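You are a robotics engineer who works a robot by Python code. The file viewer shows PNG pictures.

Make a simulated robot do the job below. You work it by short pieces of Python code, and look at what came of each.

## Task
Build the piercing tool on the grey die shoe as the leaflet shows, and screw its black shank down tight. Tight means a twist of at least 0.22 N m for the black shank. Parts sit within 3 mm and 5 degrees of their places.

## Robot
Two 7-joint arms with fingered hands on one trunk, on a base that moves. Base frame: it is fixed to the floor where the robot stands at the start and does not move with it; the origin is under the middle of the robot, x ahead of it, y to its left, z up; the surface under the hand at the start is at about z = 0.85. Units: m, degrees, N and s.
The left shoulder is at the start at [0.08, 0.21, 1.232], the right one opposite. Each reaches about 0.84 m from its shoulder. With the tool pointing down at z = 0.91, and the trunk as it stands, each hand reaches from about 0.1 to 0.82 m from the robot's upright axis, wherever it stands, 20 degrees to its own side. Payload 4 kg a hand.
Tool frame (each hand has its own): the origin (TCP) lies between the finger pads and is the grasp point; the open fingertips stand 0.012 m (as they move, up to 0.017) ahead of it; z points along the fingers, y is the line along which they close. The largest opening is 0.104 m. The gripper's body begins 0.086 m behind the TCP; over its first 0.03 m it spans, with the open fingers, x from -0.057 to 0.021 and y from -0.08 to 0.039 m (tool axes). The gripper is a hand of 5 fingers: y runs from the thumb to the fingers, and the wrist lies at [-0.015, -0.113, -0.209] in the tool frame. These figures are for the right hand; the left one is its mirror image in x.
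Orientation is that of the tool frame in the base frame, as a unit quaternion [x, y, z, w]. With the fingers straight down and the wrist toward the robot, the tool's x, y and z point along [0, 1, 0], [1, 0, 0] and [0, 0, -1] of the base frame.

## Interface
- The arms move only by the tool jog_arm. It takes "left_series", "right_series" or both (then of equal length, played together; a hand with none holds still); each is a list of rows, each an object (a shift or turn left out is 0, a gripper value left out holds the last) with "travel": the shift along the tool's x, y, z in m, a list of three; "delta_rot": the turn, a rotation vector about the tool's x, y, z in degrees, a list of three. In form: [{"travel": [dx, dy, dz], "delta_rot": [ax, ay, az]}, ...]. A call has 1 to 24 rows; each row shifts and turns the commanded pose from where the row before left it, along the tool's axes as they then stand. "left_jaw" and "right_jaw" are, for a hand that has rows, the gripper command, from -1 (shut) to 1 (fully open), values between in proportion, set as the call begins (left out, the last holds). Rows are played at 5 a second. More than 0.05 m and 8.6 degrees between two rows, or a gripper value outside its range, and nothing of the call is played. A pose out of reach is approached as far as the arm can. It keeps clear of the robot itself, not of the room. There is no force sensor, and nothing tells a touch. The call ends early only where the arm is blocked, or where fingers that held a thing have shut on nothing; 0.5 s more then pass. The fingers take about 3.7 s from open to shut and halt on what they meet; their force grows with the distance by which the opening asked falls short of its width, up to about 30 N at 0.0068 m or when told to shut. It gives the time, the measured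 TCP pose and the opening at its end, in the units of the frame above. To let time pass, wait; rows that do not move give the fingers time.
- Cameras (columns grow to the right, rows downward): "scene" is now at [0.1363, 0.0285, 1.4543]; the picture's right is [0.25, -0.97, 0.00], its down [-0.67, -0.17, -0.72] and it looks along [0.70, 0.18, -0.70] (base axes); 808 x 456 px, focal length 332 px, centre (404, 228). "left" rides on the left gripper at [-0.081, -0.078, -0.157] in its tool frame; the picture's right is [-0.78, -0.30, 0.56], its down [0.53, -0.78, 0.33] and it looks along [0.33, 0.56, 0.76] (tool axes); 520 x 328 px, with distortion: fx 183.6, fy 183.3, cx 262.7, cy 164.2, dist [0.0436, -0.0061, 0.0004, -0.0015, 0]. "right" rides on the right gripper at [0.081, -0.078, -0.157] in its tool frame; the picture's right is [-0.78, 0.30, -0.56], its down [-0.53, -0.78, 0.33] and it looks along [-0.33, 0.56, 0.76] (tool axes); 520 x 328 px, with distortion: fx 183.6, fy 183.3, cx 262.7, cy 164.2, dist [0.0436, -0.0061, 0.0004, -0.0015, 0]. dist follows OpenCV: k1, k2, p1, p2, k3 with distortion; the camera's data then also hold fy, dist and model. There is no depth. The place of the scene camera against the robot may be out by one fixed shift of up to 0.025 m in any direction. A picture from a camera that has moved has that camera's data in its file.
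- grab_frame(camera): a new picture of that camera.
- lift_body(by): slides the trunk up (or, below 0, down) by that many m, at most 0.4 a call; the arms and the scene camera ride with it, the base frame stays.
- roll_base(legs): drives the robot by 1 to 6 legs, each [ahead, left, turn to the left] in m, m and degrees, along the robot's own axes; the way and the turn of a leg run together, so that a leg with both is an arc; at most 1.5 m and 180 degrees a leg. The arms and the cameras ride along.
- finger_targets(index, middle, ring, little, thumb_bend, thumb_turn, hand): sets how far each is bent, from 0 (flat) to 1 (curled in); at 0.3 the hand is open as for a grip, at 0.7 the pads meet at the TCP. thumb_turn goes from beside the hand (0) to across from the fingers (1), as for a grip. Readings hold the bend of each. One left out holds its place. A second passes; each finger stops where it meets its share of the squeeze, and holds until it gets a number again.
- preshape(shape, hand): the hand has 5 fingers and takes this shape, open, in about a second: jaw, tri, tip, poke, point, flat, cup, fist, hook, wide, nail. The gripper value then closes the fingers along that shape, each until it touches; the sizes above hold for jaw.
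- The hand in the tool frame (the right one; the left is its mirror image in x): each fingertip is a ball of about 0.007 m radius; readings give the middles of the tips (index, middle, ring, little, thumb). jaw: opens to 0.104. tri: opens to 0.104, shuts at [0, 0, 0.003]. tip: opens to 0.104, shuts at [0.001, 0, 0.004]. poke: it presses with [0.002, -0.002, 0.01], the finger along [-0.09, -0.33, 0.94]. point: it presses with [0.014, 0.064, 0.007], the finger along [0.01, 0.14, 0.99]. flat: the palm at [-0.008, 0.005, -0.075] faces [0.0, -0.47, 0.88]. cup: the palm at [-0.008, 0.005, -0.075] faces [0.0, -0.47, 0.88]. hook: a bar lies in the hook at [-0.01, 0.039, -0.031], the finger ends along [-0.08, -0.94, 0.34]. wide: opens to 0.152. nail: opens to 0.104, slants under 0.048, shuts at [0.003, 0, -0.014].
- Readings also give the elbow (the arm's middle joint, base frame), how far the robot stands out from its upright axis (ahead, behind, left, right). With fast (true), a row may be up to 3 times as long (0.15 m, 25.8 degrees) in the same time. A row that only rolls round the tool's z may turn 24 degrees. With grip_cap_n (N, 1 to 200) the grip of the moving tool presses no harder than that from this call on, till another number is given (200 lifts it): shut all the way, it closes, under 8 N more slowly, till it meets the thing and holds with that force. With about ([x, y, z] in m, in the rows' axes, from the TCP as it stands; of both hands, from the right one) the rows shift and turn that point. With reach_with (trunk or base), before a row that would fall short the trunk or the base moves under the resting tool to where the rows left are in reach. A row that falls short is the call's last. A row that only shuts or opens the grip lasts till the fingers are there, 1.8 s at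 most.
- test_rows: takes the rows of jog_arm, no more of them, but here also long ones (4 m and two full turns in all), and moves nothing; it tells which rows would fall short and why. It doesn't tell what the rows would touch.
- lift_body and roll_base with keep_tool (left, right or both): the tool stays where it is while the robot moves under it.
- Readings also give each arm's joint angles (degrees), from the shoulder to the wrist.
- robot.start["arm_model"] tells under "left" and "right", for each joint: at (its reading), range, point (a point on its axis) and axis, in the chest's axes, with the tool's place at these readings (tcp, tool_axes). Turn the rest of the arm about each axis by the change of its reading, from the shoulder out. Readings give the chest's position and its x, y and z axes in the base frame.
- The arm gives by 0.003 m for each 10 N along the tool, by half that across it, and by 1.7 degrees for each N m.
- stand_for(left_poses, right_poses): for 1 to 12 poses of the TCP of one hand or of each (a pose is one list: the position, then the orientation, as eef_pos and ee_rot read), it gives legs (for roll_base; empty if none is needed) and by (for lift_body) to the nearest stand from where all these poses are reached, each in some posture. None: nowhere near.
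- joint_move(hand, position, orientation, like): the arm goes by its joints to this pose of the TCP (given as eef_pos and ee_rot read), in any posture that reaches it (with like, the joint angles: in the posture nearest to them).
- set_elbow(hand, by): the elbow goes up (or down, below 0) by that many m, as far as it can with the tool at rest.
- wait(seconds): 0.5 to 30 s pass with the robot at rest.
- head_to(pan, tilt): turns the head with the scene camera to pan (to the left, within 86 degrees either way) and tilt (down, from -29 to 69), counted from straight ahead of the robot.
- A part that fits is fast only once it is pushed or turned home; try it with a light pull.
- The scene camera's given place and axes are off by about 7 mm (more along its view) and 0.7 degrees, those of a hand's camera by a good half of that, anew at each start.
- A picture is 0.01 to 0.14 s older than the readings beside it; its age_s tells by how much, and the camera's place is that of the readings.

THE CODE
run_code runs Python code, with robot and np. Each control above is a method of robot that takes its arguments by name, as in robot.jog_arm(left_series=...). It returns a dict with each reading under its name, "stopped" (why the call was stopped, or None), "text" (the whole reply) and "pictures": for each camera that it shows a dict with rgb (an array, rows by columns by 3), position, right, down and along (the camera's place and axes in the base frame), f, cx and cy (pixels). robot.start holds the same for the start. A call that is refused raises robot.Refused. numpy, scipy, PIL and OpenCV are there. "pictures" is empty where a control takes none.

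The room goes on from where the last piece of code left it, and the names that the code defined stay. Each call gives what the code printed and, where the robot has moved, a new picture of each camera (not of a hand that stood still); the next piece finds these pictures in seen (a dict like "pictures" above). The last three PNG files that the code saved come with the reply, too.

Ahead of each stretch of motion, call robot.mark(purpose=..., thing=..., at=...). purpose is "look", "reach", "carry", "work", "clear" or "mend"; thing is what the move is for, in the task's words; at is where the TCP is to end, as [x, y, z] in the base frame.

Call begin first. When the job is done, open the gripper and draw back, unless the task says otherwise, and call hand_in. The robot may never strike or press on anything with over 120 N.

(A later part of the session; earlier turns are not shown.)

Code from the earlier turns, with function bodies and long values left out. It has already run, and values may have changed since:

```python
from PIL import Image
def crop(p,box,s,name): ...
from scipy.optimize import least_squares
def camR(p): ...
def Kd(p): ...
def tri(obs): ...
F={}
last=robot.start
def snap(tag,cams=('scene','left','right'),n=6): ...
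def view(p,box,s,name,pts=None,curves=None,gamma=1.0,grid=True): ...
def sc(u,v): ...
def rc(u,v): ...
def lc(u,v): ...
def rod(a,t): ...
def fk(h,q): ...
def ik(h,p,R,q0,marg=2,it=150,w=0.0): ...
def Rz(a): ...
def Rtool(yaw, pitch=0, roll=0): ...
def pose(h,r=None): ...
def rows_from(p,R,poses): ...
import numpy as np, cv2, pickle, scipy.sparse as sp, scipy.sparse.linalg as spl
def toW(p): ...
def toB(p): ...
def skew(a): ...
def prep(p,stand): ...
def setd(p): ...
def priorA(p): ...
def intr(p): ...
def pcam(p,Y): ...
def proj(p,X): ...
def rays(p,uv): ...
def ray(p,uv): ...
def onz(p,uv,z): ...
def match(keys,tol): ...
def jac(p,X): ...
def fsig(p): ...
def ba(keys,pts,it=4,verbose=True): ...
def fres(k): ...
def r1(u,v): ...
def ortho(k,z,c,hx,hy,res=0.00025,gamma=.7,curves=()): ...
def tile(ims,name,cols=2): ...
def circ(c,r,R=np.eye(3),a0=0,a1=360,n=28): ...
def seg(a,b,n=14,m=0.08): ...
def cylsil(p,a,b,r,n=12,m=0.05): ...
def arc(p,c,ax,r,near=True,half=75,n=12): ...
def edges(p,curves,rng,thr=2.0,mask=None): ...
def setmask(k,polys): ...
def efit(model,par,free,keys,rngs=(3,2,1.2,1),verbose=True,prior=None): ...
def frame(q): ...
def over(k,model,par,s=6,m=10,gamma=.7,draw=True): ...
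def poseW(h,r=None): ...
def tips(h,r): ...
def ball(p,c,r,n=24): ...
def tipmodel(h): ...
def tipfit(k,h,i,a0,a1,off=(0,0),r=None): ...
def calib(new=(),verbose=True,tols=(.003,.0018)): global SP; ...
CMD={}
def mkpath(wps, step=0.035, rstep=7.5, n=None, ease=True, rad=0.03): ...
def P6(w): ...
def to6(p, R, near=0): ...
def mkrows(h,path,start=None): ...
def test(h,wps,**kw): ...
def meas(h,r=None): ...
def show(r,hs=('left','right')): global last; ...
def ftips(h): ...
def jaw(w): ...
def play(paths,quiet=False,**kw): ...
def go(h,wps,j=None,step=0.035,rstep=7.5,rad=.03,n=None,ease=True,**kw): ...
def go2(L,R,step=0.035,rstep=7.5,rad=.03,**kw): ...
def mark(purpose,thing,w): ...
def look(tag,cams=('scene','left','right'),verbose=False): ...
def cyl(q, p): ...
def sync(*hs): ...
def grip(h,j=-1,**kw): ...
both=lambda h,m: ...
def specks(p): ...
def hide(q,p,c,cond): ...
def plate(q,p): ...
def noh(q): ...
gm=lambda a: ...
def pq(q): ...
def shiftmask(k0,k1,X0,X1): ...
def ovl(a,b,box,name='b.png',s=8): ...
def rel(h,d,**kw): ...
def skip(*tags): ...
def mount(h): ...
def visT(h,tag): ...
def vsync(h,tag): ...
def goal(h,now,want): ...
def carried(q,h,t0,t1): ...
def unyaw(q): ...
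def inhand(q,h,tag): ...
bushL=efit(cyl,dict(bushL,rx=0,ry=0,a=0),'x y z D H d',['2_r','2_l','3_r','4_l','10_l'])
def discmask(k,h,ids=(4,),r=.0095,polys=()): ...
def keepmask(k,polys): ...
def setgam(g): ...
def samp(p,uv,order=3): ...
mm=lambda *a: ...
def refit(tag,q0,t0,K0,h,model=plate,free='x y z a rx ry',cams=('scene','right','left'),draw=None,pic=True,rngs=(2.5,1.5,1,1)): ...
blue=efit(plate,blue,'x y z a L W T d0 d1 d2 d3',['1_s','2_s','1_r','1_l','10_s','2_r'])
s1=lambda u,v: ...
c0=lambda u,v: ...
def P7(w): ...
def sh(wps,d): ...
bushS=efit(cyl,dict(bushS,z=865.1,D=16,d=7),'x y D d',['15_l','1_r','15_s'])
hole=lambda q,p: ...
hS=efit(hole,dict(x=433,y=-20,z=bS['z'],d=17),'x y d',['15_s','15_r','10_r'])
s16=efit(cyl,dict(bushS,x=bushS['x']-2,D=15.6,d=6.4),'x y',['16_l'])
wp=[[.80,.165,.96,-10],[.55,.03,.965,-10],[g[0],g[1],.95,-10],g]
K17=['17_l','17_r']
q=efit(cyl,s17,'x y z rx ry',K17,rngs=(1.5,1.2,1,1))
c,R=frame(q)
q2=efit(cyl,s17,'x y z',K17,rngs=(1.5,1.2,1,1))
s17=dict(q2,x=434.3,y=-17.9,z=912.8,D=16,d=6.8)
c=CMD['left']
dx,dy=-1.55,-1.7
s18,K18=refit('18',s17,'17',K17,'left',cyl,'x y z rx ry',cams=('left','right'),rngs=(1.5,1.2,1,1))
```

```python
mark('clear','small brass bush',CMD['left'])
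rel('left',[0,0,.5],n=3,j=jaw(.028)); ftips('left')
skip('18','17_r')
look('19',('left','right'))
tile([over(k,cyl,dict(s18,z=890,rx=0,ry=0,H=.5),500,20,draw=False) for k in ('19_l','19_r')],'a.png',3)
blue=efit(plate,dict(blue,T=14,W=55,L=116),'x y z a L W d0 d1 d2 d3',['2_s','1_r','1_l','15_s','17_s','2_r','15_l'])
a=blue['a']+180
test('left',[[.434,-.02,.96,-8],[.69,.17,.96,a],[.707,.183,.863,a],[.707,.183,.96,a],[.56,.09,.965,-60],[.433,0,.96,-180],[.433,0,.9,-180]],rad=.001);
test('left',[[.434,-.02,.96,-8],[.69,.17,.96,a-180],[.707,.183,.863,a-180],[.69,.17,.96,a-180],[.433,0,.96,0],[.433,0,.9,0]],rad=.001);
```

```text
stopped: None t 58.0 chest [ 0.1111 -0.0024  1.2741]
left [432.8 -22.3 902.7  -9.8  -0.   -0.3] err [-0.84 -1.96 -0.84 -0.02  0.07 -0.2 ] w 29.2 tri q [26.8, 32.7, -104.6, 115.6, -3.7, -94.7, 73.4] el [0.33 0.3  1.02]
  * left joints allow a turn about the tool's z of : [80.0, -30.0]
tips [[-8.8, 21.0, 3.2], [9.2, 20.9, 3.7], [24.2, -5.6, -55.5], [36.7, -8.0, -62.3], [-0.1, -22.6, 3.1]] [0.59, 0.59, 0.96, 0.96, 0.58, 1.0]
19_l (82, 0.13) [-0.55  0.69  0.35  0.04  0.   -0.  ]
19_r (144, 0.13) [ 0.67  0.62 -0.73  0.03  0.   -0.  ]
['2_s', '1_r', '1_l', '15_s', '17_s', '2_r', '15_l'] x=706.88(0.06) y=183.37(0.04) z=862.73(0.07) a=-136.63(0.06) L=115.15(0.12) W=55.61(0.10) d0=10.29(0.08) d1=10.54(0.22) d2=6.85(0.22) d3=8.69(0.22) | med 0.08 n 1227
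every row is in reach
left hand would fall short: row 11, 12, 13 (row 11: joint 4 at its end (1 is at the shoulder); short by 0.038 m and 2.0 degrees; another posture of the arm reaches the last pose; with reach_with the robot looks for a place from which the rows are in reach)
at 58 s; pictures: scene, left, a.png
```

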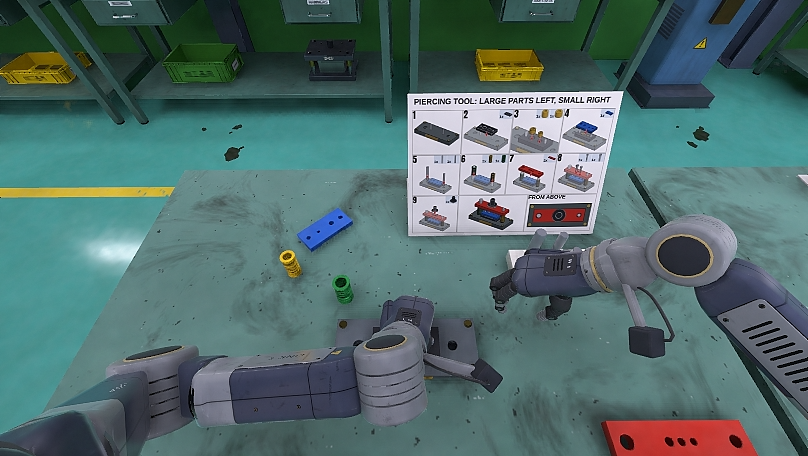

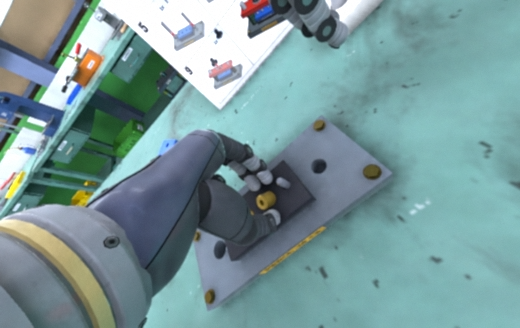

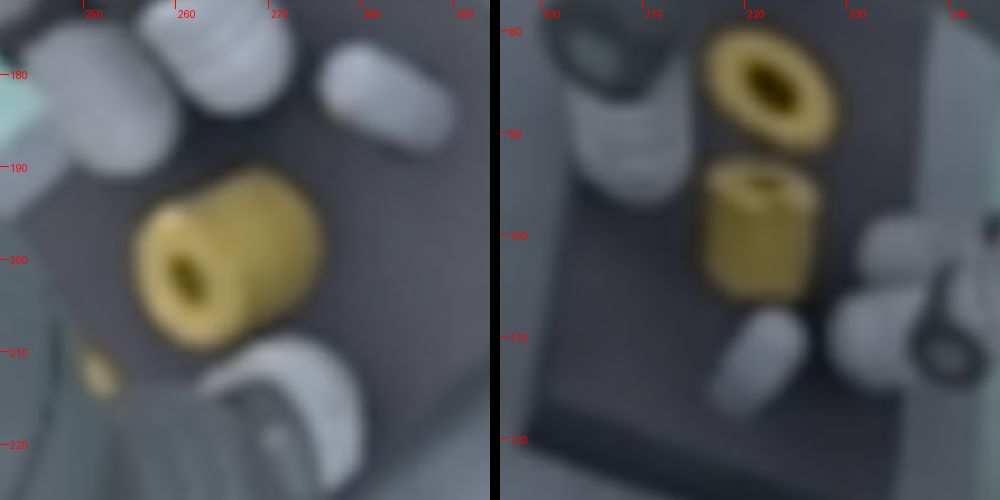

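```python
X,e=tri([(F['19_l'],np.array([261.2,202.0])),(F['19_r'],np.array([222.0,95.2]))]); print(X,e)
K19=['19_l','19_r']
s19=dict(s18,x=X[0]*1e3,y=X[1]*1e3,z=X[2]*1e3,rx=-15,ry=-25,D=16,d=6.4)
s19=efit(cyl,s19,'x y z rx ry',K19,rngs=(2.5,1.5,1.2,1,1)); c,R=frame(s19); print('axis',R[:,2],np.degrees(np.arccos(R[2,2])),'bottom',(c-R[:,2]*.016)*1e3,'mid',(c-R[:,2]*.008)*1e3)
tile([over(k,lambda q,p:cyl(q,p)+hole(hS,p),s19,700,8,gamma=.6) for k in K19],'a.png',3)
vsync('left','19')
tile([view('17_l',(248,178,292,215),12,None),view('18_l',(248,178,292,215),12,None),view('17_r',(205,80,249,117),12,None,gamma=.6),view('18_r',(205,80,249,117),12,None,gamma=.6)],'b.png')
```

```text
[ 0.4302 -0.0152  0.9008] [array([0.0232, 0.0132]), array([ 0.0171, -0.005 ])]
['19_l', '19_r'] x=430.67(0.15) y=-14.22(0.16) z=899.53(0.26) rx=-20.61(0.69) ry=-20.37(0.72) | med 0.16 n 175
axis [-0.3258  0.352   0.8775] 28.66332895501827 bottom [435.8798 -19.8479 885.4957] mid [433.2733 -17.0317 892.5153]
vis left [433.08 -21.25 902.9   -9.82  -0.01  -0.17]
at 58 s; pictures: a.png, b.png
```

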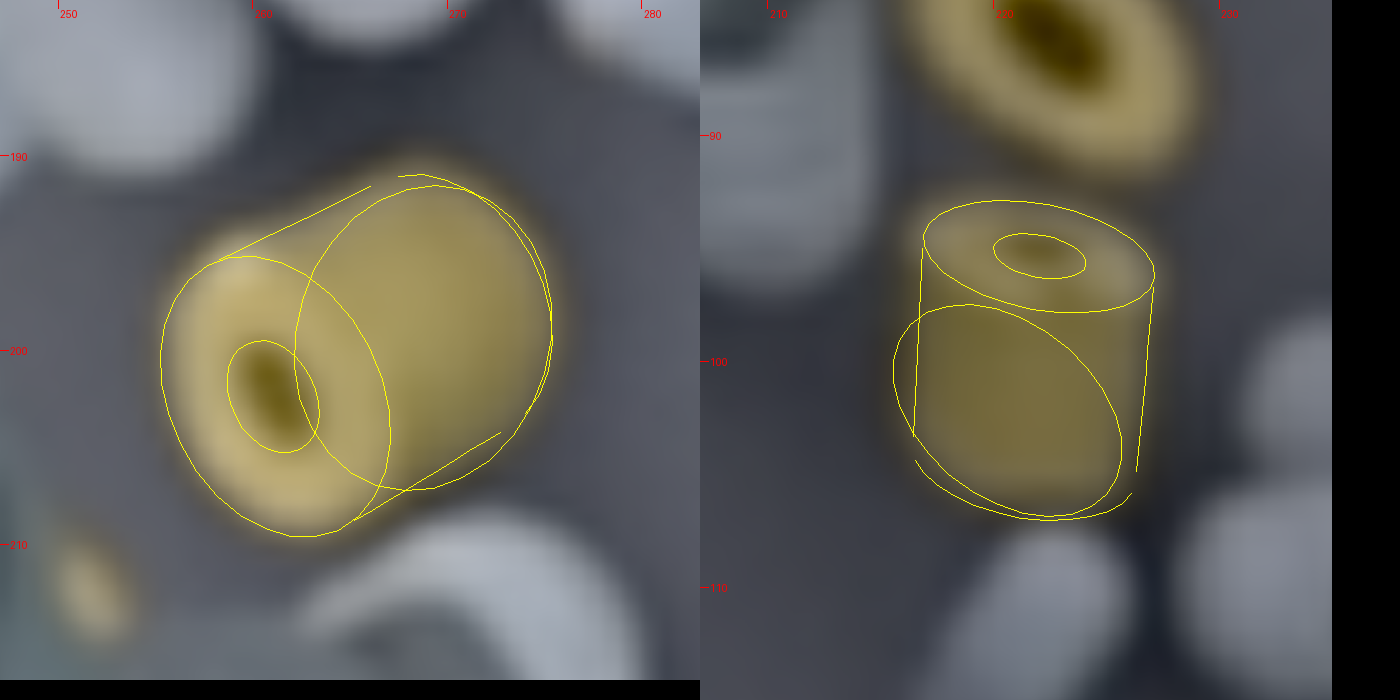

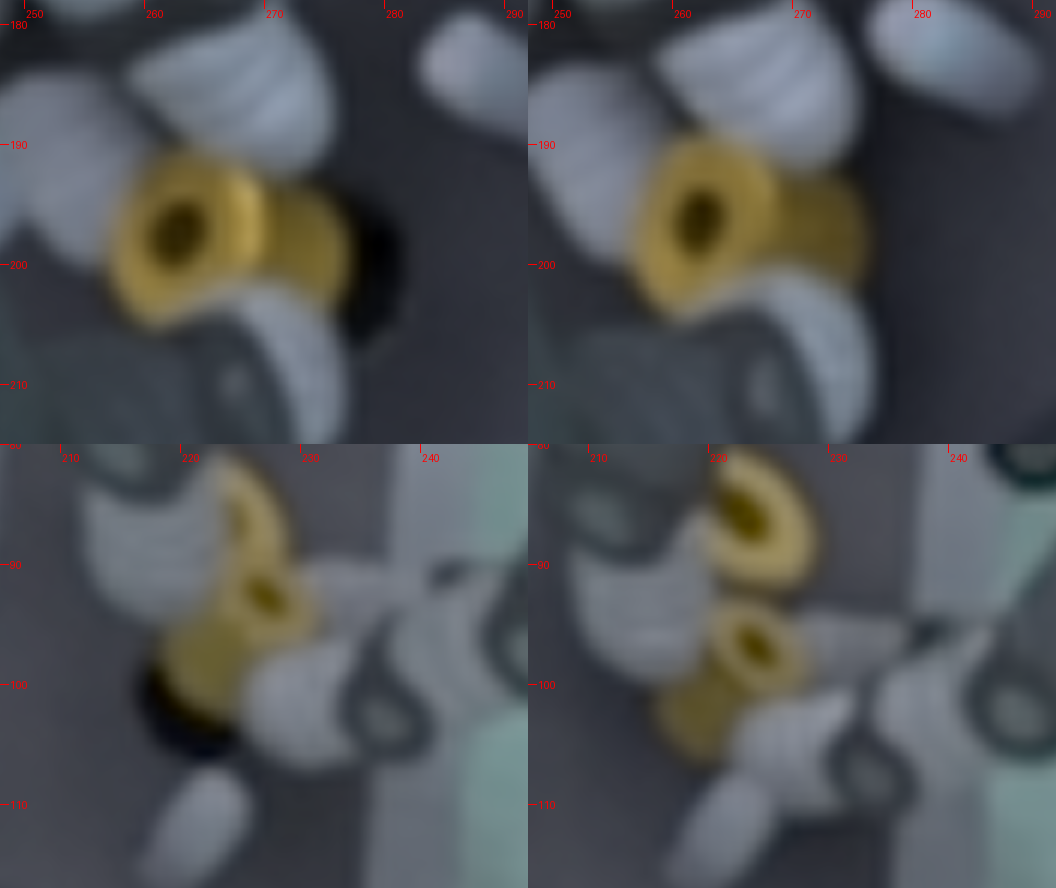

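```python
print(Rtool(43,0,20)[:,2])
vsync('right','19')
test('left',[[.433,-.02,.935,0],[.43,-.017,.935,43,0,-20],[.43,-.017,.901,43,0,-20],[.433,-.02,.905,43,0,8]],rad=.001)
test('right',[[.41,-.262,.93,42]])
for w in ([.43,-.017,.935,43,0,-20],[.43,-.017,.901,43,0,-20],[.433,-.02,.905,43,0,8]):
    p,R=P6(np.array(w)); print(ik('left',p-toW(last['chest position']),R,last['left_joint angles']))
```

```text
[-0.2333  0.2501 -0.9397]
vis right [ 460.34 -188.36  964.31   69.63    0.05   -0.21]
every row is in reach
every row is in reach
(array([   0.009 ,   10.3097,  -73.1867,  113.1326,  -34.3945, -113.    ,  107.898 ]), np.float64(0.0001674418991368339), array([ 0.1258,  0.2276, -0.2954]))
(array([  18.5361,    8.6265,  -91.8725,  109.0769,  -34.2399, -106.9439,  112.2022]), np.float64(0.00016514228037678647), array([ 0.1147,  0.2419, -0.2957]))
(array([ -92.1647,   24.7646,   40.8197,   91.1055,  -57.1373, -112.491 ,   73.5655]), np.float64(6.8115877188611e-05), array([ 0.0606,  0.0971, -0.2783]))
at 58 s; pictures: scene
```

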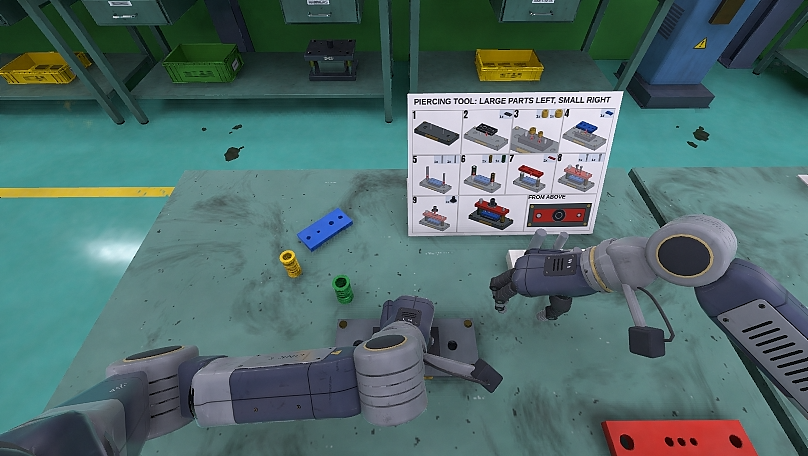

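```python
mark('mend','small brass bush',[.4304,-.0165,.901])
go2([[.433,-.021,.93,-8],[.428,-.013,.94,37,0,-22]],[[.43,-.24,.95,55],[.41,-.258,.93,42]],rad=.015)
show(robot.preshape(shape='tip',hand='left'),['left']); ftips('left')
look('20')
view('20_r',(110,0,290,120),8,'a.png',gamma=.6)
view('20_l',(190,130,340,270),7,'b.png',gamma=.8)
```

```text
stopped: None t 60.8 chest [ 0.1091 -0.0016  1.274 ]
left [427.2 -14.2 941.8  36.7   0.1 -21.6] err [-0.85 -1.21  1.8  -0.31  0.07  0.41] w 28.5 tri q [21.6, 10.9, -95.3, 117.9, -33.2, -109.2, 105.0] el [0.23 0.25 0.98]
right [ 411.3 -257.6  930.9   42.    -0.2    0.2] err [ 1.29  0.39  0.9   0.01 -0.17  0.2 ] w 45.1 tri q [106.4, 78.9, -122.5, 125.7, 75.5, -36.7, -23.7] el [ 0.09 -0.49  1.23]
  * left joints allow a turn about the tool's z of : [360.0, 0.0]
  * right joints allow a turn about the tool's z of : [0.0, -230.0]
stopped: None t 61.7 chest [ 0.1091 -0.0016  1.274 ]
left [427.2 -14.2 941.9  36.7   0.1 -21.6] err [-0.85 -1.21  1.9  -0.31  0.07  0.41] w 98.5 tip q [21.6, 10.9, -95.3, 117.9, -33.2, -109.2, 105.0] el [0.23 0.25 0.98]
tips [[-0.8, 57.7, 3.3], [8.8, -4.3, -45.1], [24.5, -7.8, -55.7], [36.0, -8.0, -61.7], [0.3, -59.0, 2.4]] [0.31, 0.92, 0.95, 0.96, 0.33, 0.98]
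20_s (862, 0.12) [0.11 0.05 0.02 0.   0.   0.01]
20_l (141, 0.15) [ 0.15 -0.78  0.32 -0.02 -0.01  0.01]
20_r (161, 0.15) [-0.61  0.11 -0.49  0.05  0.03  0.06]
at 62 s; pictures: scene, right, left, a.png, b.png
```

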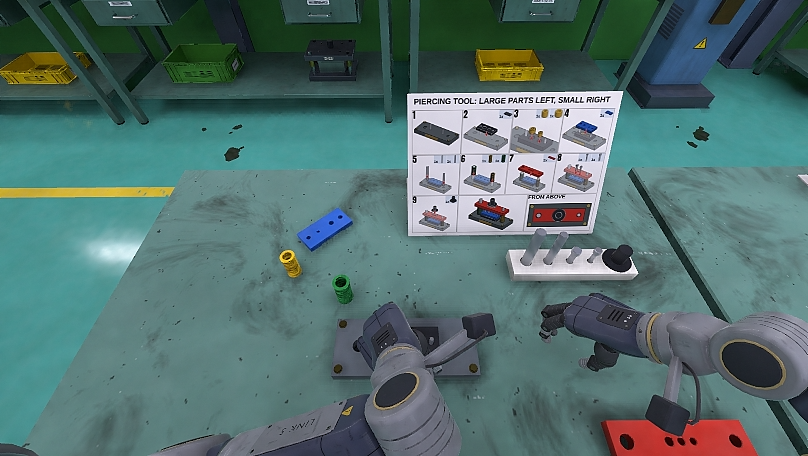

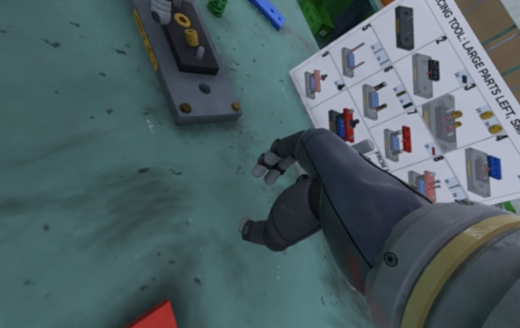

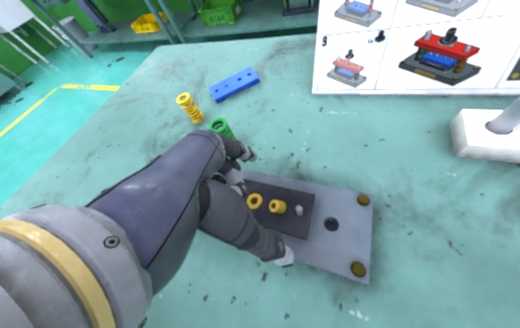

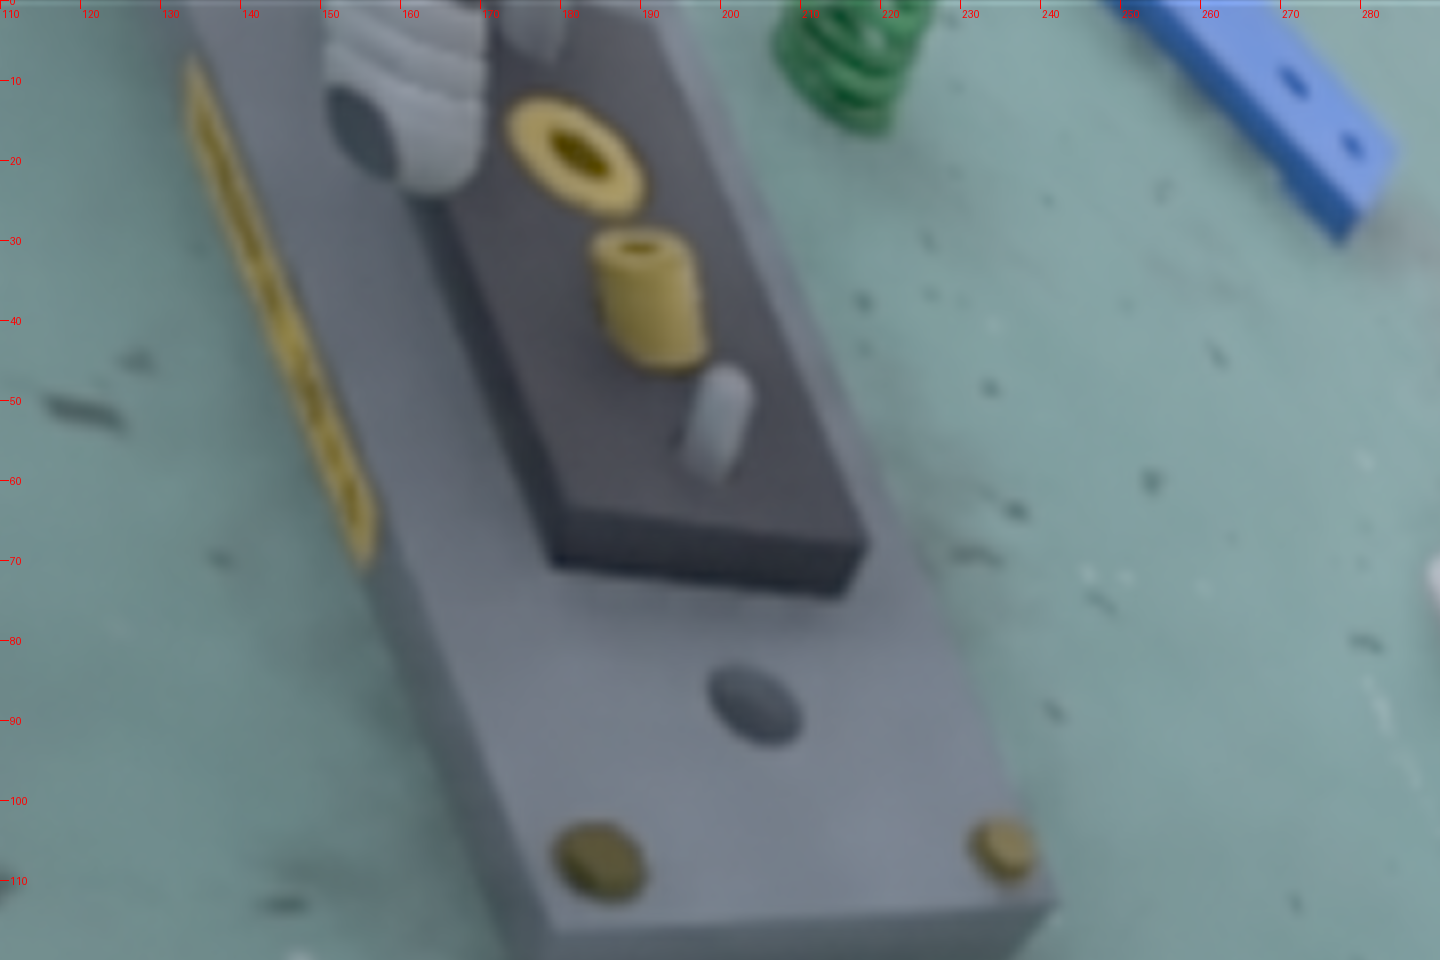

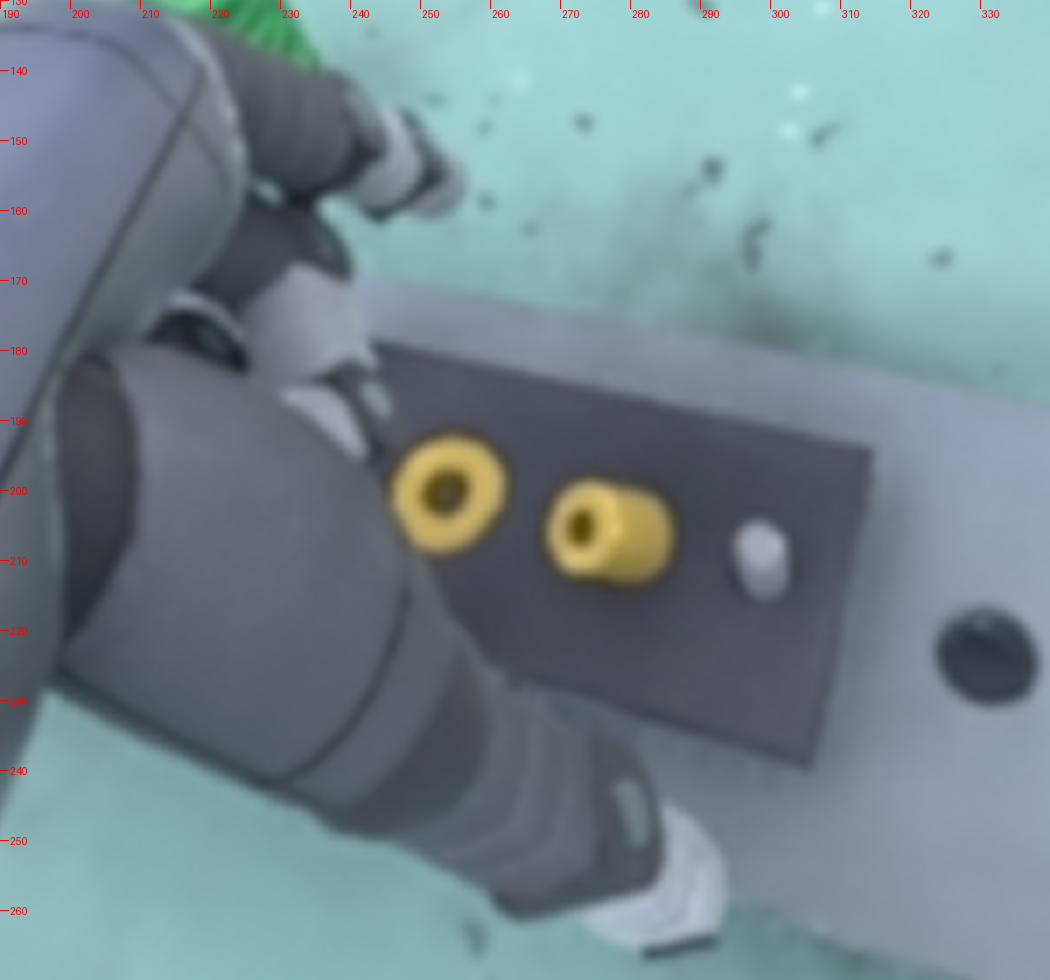

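```python
lib=r'''
def rbush(q,o,V):
    c,R=frame(q);r=q['D']/2e3;H=q['H']/1e3;O=R.T@(o-c);D=V@R;px=q['_px']
    sm=lambda x:np.clip(.5+x/px,0,1)
    t=-O[2]/D[:,2];Pt=O+D*t[:,None];rho=np.hypot(Pt[:,0],Pt[:,1]);top=sm(r-rho);bore=sm(q['d']/2e3-rho)
    t2=(-H-O[2])/D[:,2]
    if 'zp' in q: t2=np.maximum(np.minimum(t2,(q['zp']/1e3-o[2])/V[:,2]),t)
    tc=np.clip(-(D[:,:2]@O[:2])/(D[:,:2]**2).sum(1),t,t2);Pc=O+D*tc[:,None];al=sm(r-np.hypot(Pc[:,0],Pc[:,1]))
    s=np.clip((O[0]*D[:,1]-O[1]*D[:,0])/np.hypot(D[:,0],D[:,1])/r,-1,1);side=np.clip(al-top,0,1);face=top-bore
    return [face,bore,side,side*s]
def rfit(par,free,keys,gam=1.0,sig=1.0,m=3,prior=None,pic=None,verbose=True):
    par=dict(par);free=free.split();S=4;data=[]
    for k in keys:
        p=F[k];u=proj(p,np.vstack(cyl(par,p)));lo=np.floor(u.min(0)).astype(int)-m;hi=np.ceil(u.max(0)).astype(int)+m+1
        xs=np.arange(lo[0]*S,hi[0]*S)/S-.5+.5/S;ys=np.arange(lo[1]*S,hi[1]*S)/S-.5+.5/S
        o,V=rays(p,np.stack(np.meshgrid(xs,ys),-1).reshape(-1,2))
        a=128/gam*(p['img'][lo[1]:hi[1],lo[0]:hi[0]].astype(float)/128)**gam;kk=np.percentile((a[...,0]+1)/(a[...,2]+1),20);Y=a[...,0]-kk*a[...,2];Y/=np.percentile(Y,95)
        w=~p['mask'][lo[1]:hi[1],lo[0]:hi[0]] if 'mask' in p else np.ones(Y.shape,bool)
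        data.append((o,V,Y,w,np.linalg.norm(frame(par)[0]-o)/p['f']/S*1.5))
    def one(q,d):
        o,V,Y,w,px=d;h,w_=Y.shape
        B=[cv2.resize(cv2.GaussianBlur(b.reshape(h*S,w_*S),(0,0),q.get('sig',sig)*S),(w_,h),interpolation=cv2.INTER_AREA) for b in rbush(dict(q,_px=px),o,V)]+[np.ones_like(Y)]
        B=np.stack(B,-1);co=np.linalg.lstsq(B[w],Y[w],rcond=None)[0];return B@co
    def res(x):
        q=dict(par);q.update(zip(free,x0+x));r=[(one(q,d)-d[2])[d[3]] for d in data]
        if prior: r.append(np.array([(q[n]-m)/s*.04 for n,(m,s) in prior.items()]))
        return np.concatenate(r)
    x0=np.array([par[n] for n in free],float)
    def J(x):
        r0=res(x);return np.stack([(res(x+.02*e)-r0)/.02 for e in np.eye(len(x))],1)
    o=least_squares(res,np.zeros(len(free)),jac=J,loss='soft_l1',f_scale=.04,max_nfev=30);par.update(zip(free,map(float,x0+o.x)))
    sd=np.sqrt(np.diag(np.linalg.pinv(o.jac.T@o.jac)))*.08;c,R=frame(par)
    if verbose: print(keys,' '.join('%s=%.2f(%.2f)'%(n,par[n],s) for n,s in zip(free,sd)),'rms %.4f'%o.fun.std(),'bottom',np.round((c-R[:,2]*par['H']/1e3)*1e3,2))
    if pic: tile([Image.fromarray(np.clip(np.hstack([d[2]*200+30,one(par,d)*200+30,(one(par,d)-d[2])*d[3]*500+128]),0,255).astype(np.uint8)).resize((d[2].shape[1]*36,d[2].shape[0]*12),Image.NEAREST) for d in data],pic,1)
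    return par
'''
open('lib5.py','w').write(lib); exec(lib)
K20=['19_l','19_r','20_l','20_r']
for gam in (1,1.5,2.2):
    s20=rfit(dict(s19,sig=1.,zp=889.8),'x y z rx ry D d H sig',K20,gam,pic='a.png' if gam==1.5 else None)
    rfit(dict(bushS,sig=1.),'x y D d H sig',['15_l'],gam)
    rfit(dict(bushL,x=433.2,y=16.5,z=889.8,H=.01,sig=1.),'x y z D d sig',['14_l','20_l','15_r'],gam)
```

```text
['19_l', '19_r', '20_l', '20_r'] x=430.01(0.08) y=-15.15(0.10) z=901.28(0.13) rx=-25.38(0.64) ry=-16.36(0.46) D=15.56(0.10) d=6.81(0.61) H=15.12(0.12) sig=1.30(0.03) rms 0.1267 bottom [433.85 -21.64 888.17]
['15_l'] x=849.26(0.07) y=174.19(0.06) D=15.22(0.21) d=6.31(0.67) H=14.23(0.43) sig=1.40(0.07) rms 0.0287 bottom [849.26 174.19 850.87]
['14_l', '20_l', '15_r'] x=433.19(0.03) y=16.60(0.04) z=889.72(0.05) D=22.05(0.06) d=9.49(0.24) sig=1.17(0.04) rms 0.0437 bottom [433.19  16.6  889.71]
['19_l', '19_r', '20_l', '20_r'] x=430.13(0.07) y=-15.10(0.08) z=900.98(0.11) rx=-25.91(0.57) ry=-16.68(0.45) D=15.06(0.10) d=6.68(0.38) H=14.74(0.12) sig=1.16(0.03) rms 0.1350 bottom [433.94 -21.54 888.27]
['15_l'] x=849.28(0.06) y=174.19(0.06) D=15.21(0.24) d=6.23(0.51) H=14.68(0.53) sig=1.34(0.08) rms 0.0316 bottom [849.28 174.19 850.42]
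['14_l', '20_l', '15_r'] x=433.09(0.04) y=16.56(0.04) z=889.37(0.06) D=21.54(0.09) d=10.21(0.17) sig=1.04(0.04) rms 0.0488 bottom [433.09  16.56 889.36]
['19_l', '19_r', '20_l', '20_r'] x=430.24(0.06) y=-15.04(0.07) z=900.72(0.11) rx=-26.30(0.50) ry=-17.12(0.43) D=14.53(0.11) d=7.26(0.28) H=14.40(0.11) sig=1.02(0.04) rms 0.1515 bottom [434.04 -21.43 888.38]
['15_l'] x=849.29(0.06) y=174.18(0.06) D=15.15(0.30) d=6.79(0.45) H=15.15(0.68) sig=1.23(0.09) rms 0.0384 bottom [849.29 174.18 849.95]
['14_l', '20_l', '15_r'] x=433.06(0.03) y=16.55(0.03) z=889.37(0.06) D=21.02(0.10) d=10.66(0.14) sig=0.85(0.04) rms 0.0582 bottom [433.06  16.55 889.36]
at 62 s; pictures: a.png
```

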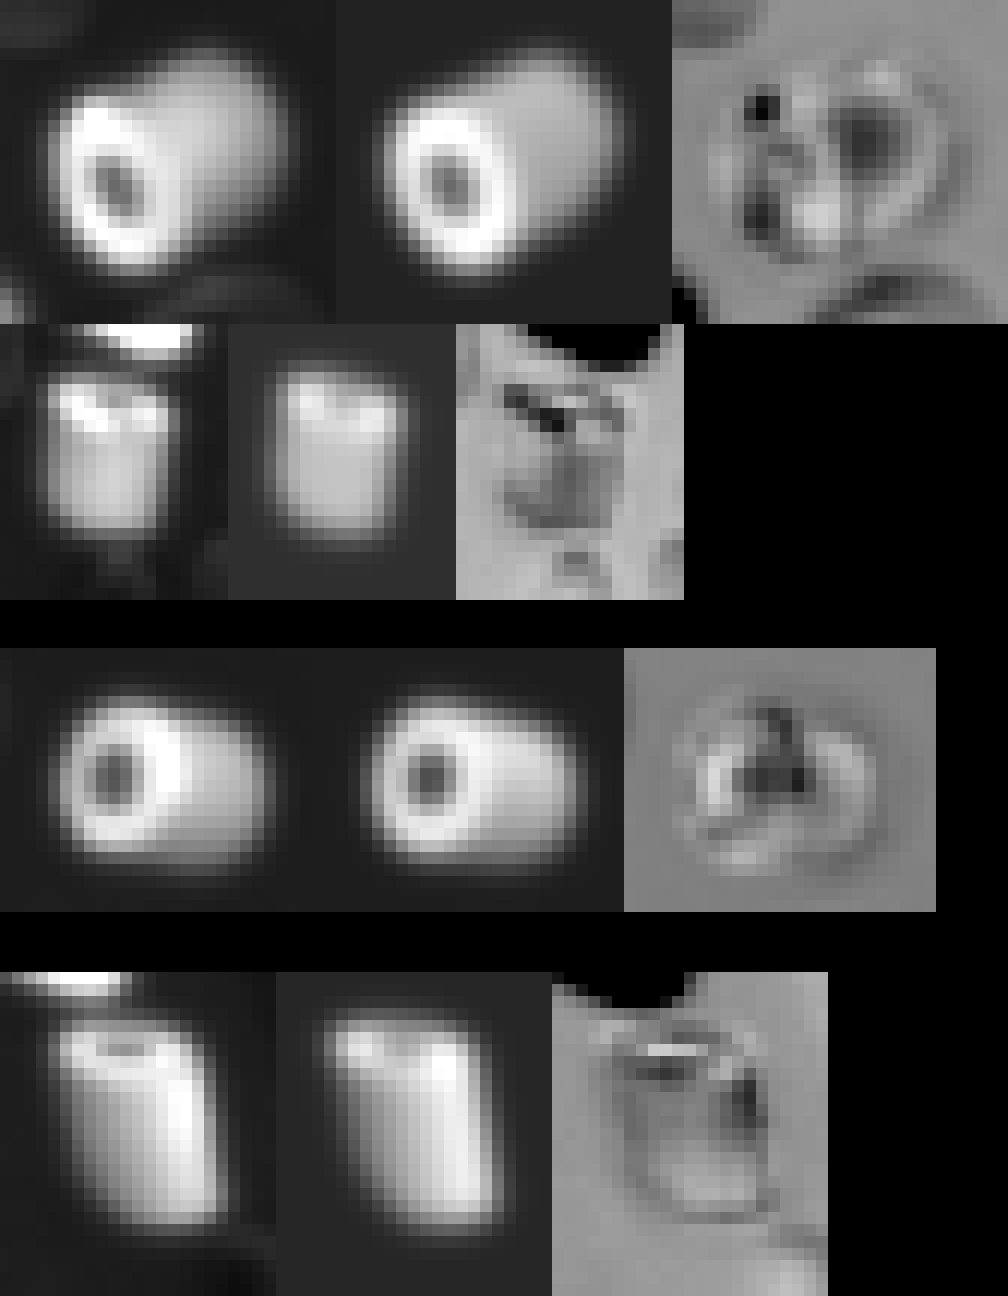

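```python
s20=rfit(dict(s19,sig=1.2,zp=889.8,H=15.3,D=15.7,d=6.5),'x y z rx ry',K20)
vsync('left','20')
go('left',[[.4295,-.0145,.925,37,-2,-24],[.4302,-.0155,.903,37,-2,-24]],j=jaw(.028),n=11); ftips('left')
look('21',('left','right')); vsync('left','21')
def vtips(h,tag):
    p,R=visT(h,tag); return p+np.array(F[tag+'_'+h[0]]['read'][h+'_fingertips'])@R.T
T=vtips('left','21'); c,R=frame(s20); print(T[[0,4]]*1e3,(T[[0,4]]-c)@R*1e3,((T[0]+T[4])/2-c)@R*1e3)
tile([over(k,lambda q,p:cyl(q,p)+[ball(p,T[0],.0068),ball(p,T[4],.0077)],s20,700,8,gamma=.7) for k in ('21_l','21_r')],'a.png')
```

```text
['19_l', '19_r', '20_l', '20_r'] x=430.03(0.07) y=-15.09(0.10) z=901.25(0.12) rx=-25.33(0.60) ry=-16.25(0.42) rms 0.1297 bottom [433.91 -21.63 887.97]
vis left [426.78 -12.17 940.57  36.76   0.15 -21.55]
stopped: None t 64.1 chest [ 0.1091 -0.0013  1.2741]
left [431.2 -15.9 904.3  37.1  -2.1 -24.3] err [ 1.   -0.45  1.3   0.14 -0.05 -0.26] w 24.9 tip q [36.0, 17.0, -113.0, 114.1, -26.5, -102.5, 117.3] el [0.25 0.28 0.99]
  * left joints allow a turn about the tool's z of : [130.0, -10.0]
tips [[0.0, 21.0, 4.0], [9.1, -4.2, -46.6], [24.5, -7.8, -55.7], [37.2, -7.9, -60.9], [-0.3, -22.2, 2.7]] [0.59, 0.93, 0.95, 0.96, 0.6, 1.0]
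21_l (182, 0.13) [ 0.02 -0.66 -0.47  0.04  0.08 -0.07]
21_r (158, 0.12) [-0.53  0.16 -0.48  0.04  0.02  0.05]
vis left [431.44 -15.38 904.18  37.15  -1.98 -24.18]
[[449.0545  -4.0907 899.8066]
 [414.5234 -29.9326 902.6037]] [[ 17.8558  12.8091  -1.3585]
 [-14.5127 -15.8316  -1.2519]] [ 1.6716 -1.5112 -1.3052]
at 64 s; pictures: scene, left, a.png
```

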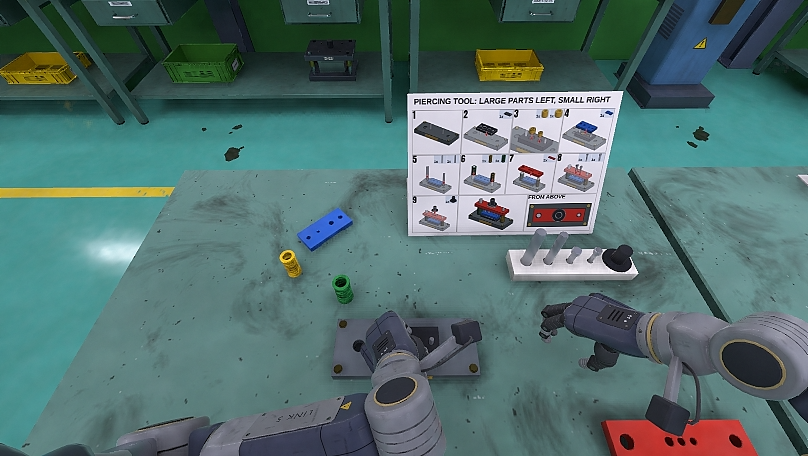

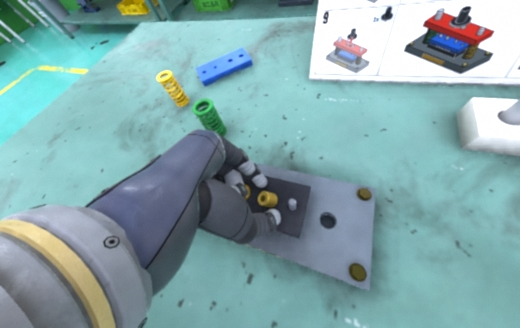

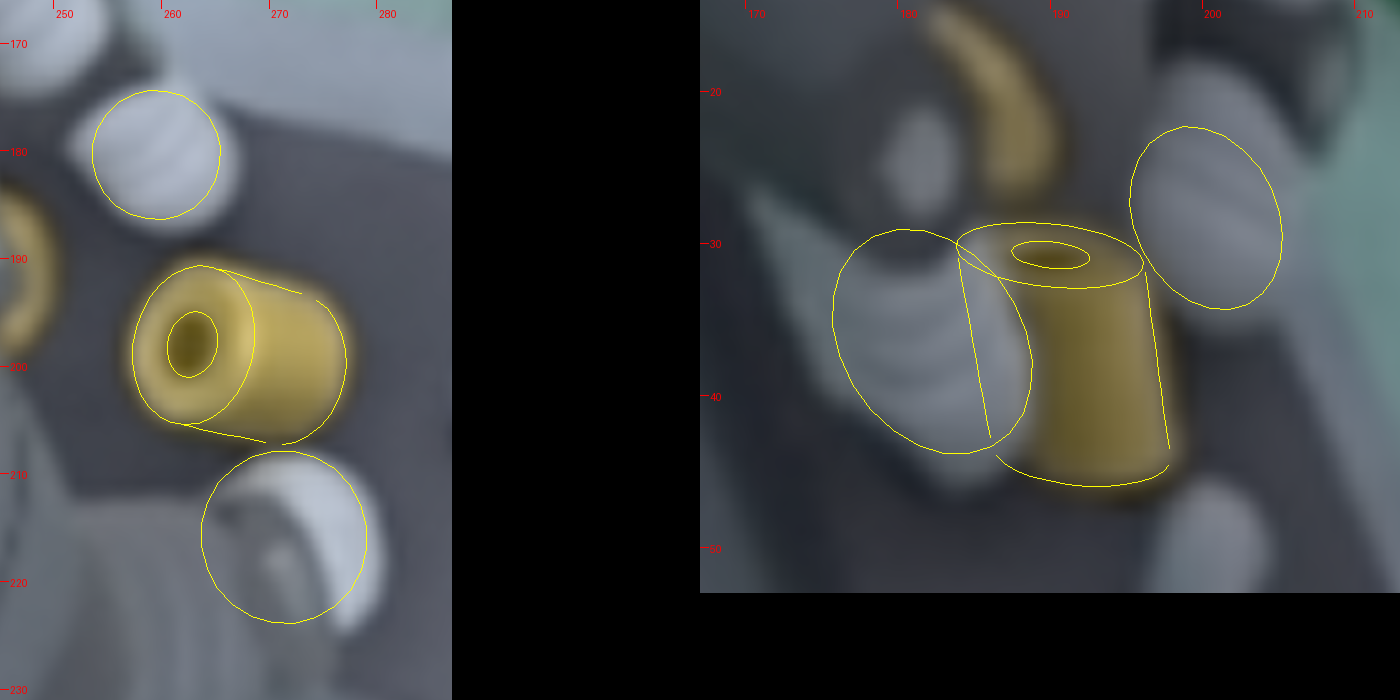

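```python
rel('left',[-1.15,1.0,-1.8],n=2)
grip('left',-1,grip_cap_n=7)
skip('21','19','20_s')
look('22',('left','right')); vsync('left','22')
T=vtips('left','22')
def fmask(k,T,r=.0095):
    p=F[k]; setmask(k,[proj(p,ball(p,t,r)) for t in T])
Rt=visT('left','22')[1]
for k in ('22_l','22_r'): fmask(k,[T[4],T[4]+Rt@[0,-.006,-.012]],.010)
K22=['22_l','22_r']
s22=rfit(s20,'x y z rx ry',K22,pic='b.png')
c,R=frame(s22); print((T[[0,4]]-c)@R*1e3, inhand(s22,'left','22'))
tile([over(k,lambda q,p:cyl(q,p)+[ball(p,T[0],.0068),ball(p,T[4],.0077)],s22,700,8,gamma=.7) for k in K22],'a.png')
```

```text
stopped: None t 64.8 chest [ 0.1089 -0.0017  1.2741]
left [430.8 -16.1 904.   37.1  -1.8 -24.4] err [ 0.53 -1.74  1.62 -0.06  0.22 -0.23] w 28.6 tip q [36.8, 17.8, -114.5, 114.2, -26.2, -102.4, 118.3] el [0.26 0.28 0.99]
  * left joints allow a turn about the tool's z of : [130.0, -170.0]
stopped: None t 66.5 chest [ 0.109  -0.0013  1.274 ]
left [430.5 -13.  902.4  37.2  -1.9 -24.3] err [ 0.21  1.38  0.02  0.02  0.06 -0.16] w 12.9 tip q [36.8, 17.8, -114.4, 114.3, -26.1, -102.5, 118.3] el [0.26 0.28 0.99]
  * left joints allow a turn about the tool's z of : [130.0, -170.0]
tips [[-1.0, 11.7, 3.5], [8.8, -3.6, -52.2], [25.3, -6.7, -59.6], [35.6, -8.2, -65.0], [-0.4, -13.9, 3.1]] [0.66, 0.96, 0.98, 0.99, 0.65, 1.0]
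22_l (171, 0.12) [ 0.12 -0.59 -0.71  0.04 -0.01  0.02]
22_r (157, 0.12) [-0.41  0.37 -0.42  0.03  0.03  0.04]
vis left [430.22 -13.19 902.87  37.15  -1.89 -24.26]
['22_l', '22_r'] x=428.95(0.19) y=-13.33(0.20) z=899.84(0.30) rx=-37.72(1.31) ry=-27.85(0.91) rms 0.0424 bottom [434.6  -22.69 889.14]
[[ 10.4986   7.6608  -1.2792]
 [ -7.4619 -10.5808  -2.0172]] (array([ 1.86, -1.01,  2.52]), array([20.62,  2.97]))
at 67 s; pictures: scene, left, b.png, a.png
```

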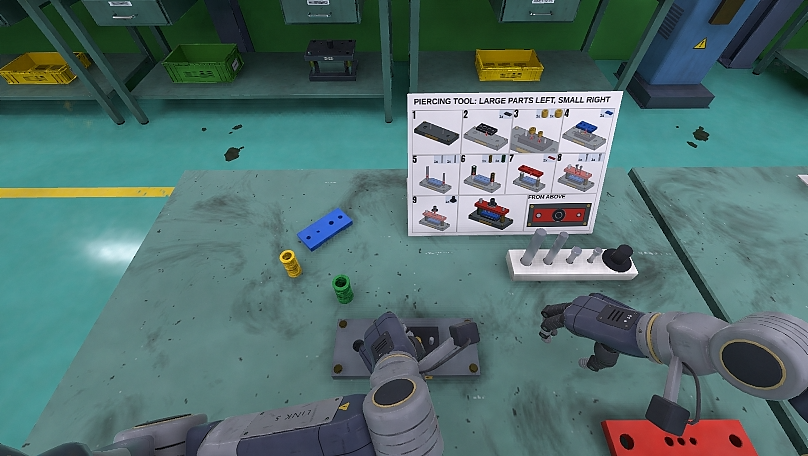

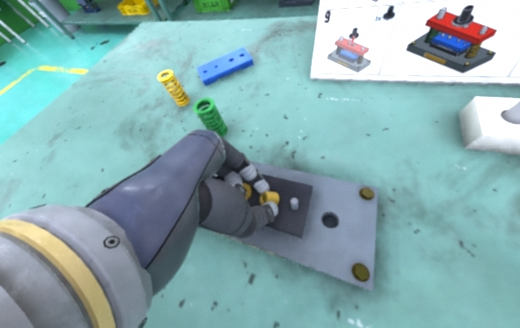

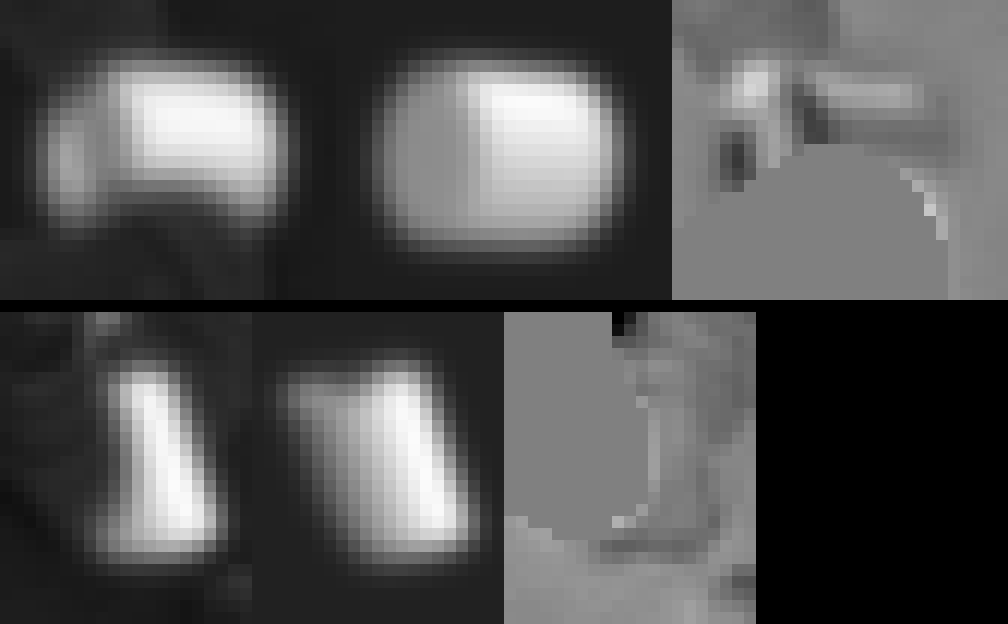

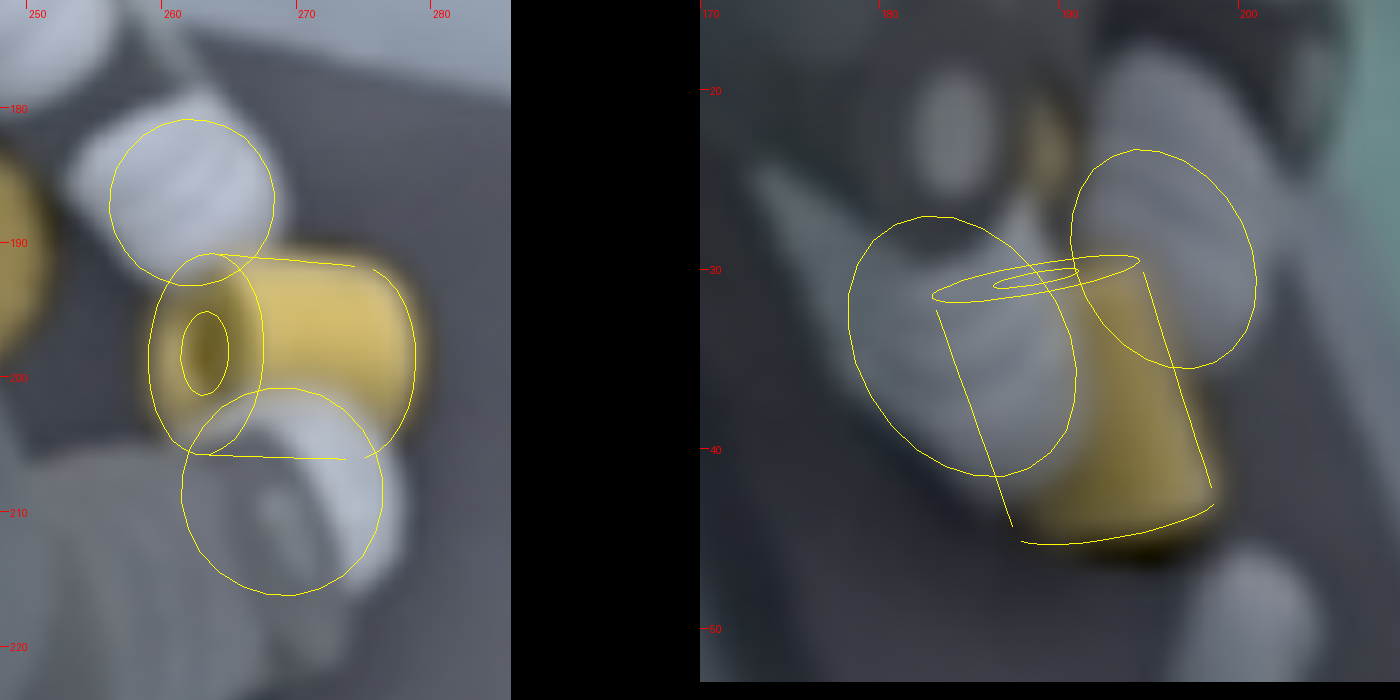

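```python
rel('left',[-1,1.5,12],n=6); ftips('left')
look('23',('left','right')); vsync('left','23')
def bushfit(tag,q,keys,pic=True,free='x y z rx ry'):
    T=vtips('left',tag);Rt=visT('left',tag)[1]
    for k in keys: fmask(k,[T[4],T[4]+Rt@[0,-.006,-.012]],.010)
    q=rfit(q,free,keys,pic='b.png' if pic else None)
    c,R=frame(q); print((T[[0,4]]-c)@R*1e3, inhand(q,'left',tag))
    tile([over(k,lambda q,p:cyl(q,p)+hole(hS,p),q,600,6,gamma=.7) for k in keys],'a.png',3); return q
s23=unyaw(carried({k:v for k,v in s22.items() if k!='zp'},'left','22','23')); pq(s23)
s23=bushfit('23',s23,['23_l','23_r'],False)
```

```text
stopped: None t 68.0 chest [ 0.1092 -0.0014  1.274 ]
left [429.6 -13.5 911.7  37.1  -2.1 -24.2] err [ 0.33 -1.82 -3.17 -0.01 -0.19  0.1 ] w 13.5 tip q [35.7, 16.8, -112.3, 115.7, -26.6, -104.0, 116.1] el [0.26 0.27 0.99]
  * left joints allow a turn about the tool's z of : [130.0, -10.0]
tips [[-1.0, 11.7, 3.5], [7.8, -3.1, -54.9], [24.6, -5.7, -62.0], [37.1, -7.6, -66.5], [-0.2, -15.0, 2.8]] [0.65, 0.98, 0.99, 1.0, 0.64, 1.0]
23_l (181, 0.15) [-0.39 -0.    0.96  0.04  0.02 -0.02]
23_r (158, 0.11) [-0.26  0.33 -0.37  0.03  0.03  0.04]
vis left [429.12 -12.84 912.43  37.12  -2.05 -24.1 ]
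{'x': 427.73, 'y': -12.88, 'z': 909.44, 'a': 0.0, 'rx': -37.71, 'ry': -27.59}
['23_l', '23_r'] x=427.39(0.14) y=-13.18(0.16) z=909.77(0.21) rx=-33.34(0.89) ry=-22.69(0.80) rms 0.0340 bottom [432.33 -21.58 897.97]
[[ 11.217    7.4624  -1.4   ]
 [ -8.4814 -10.5891  -1.7698]] (array([ 1.82, -1.48,  2.17]), array([15.  ,  2.69]))
at 68 s; pictures: scene, left, a.png
```

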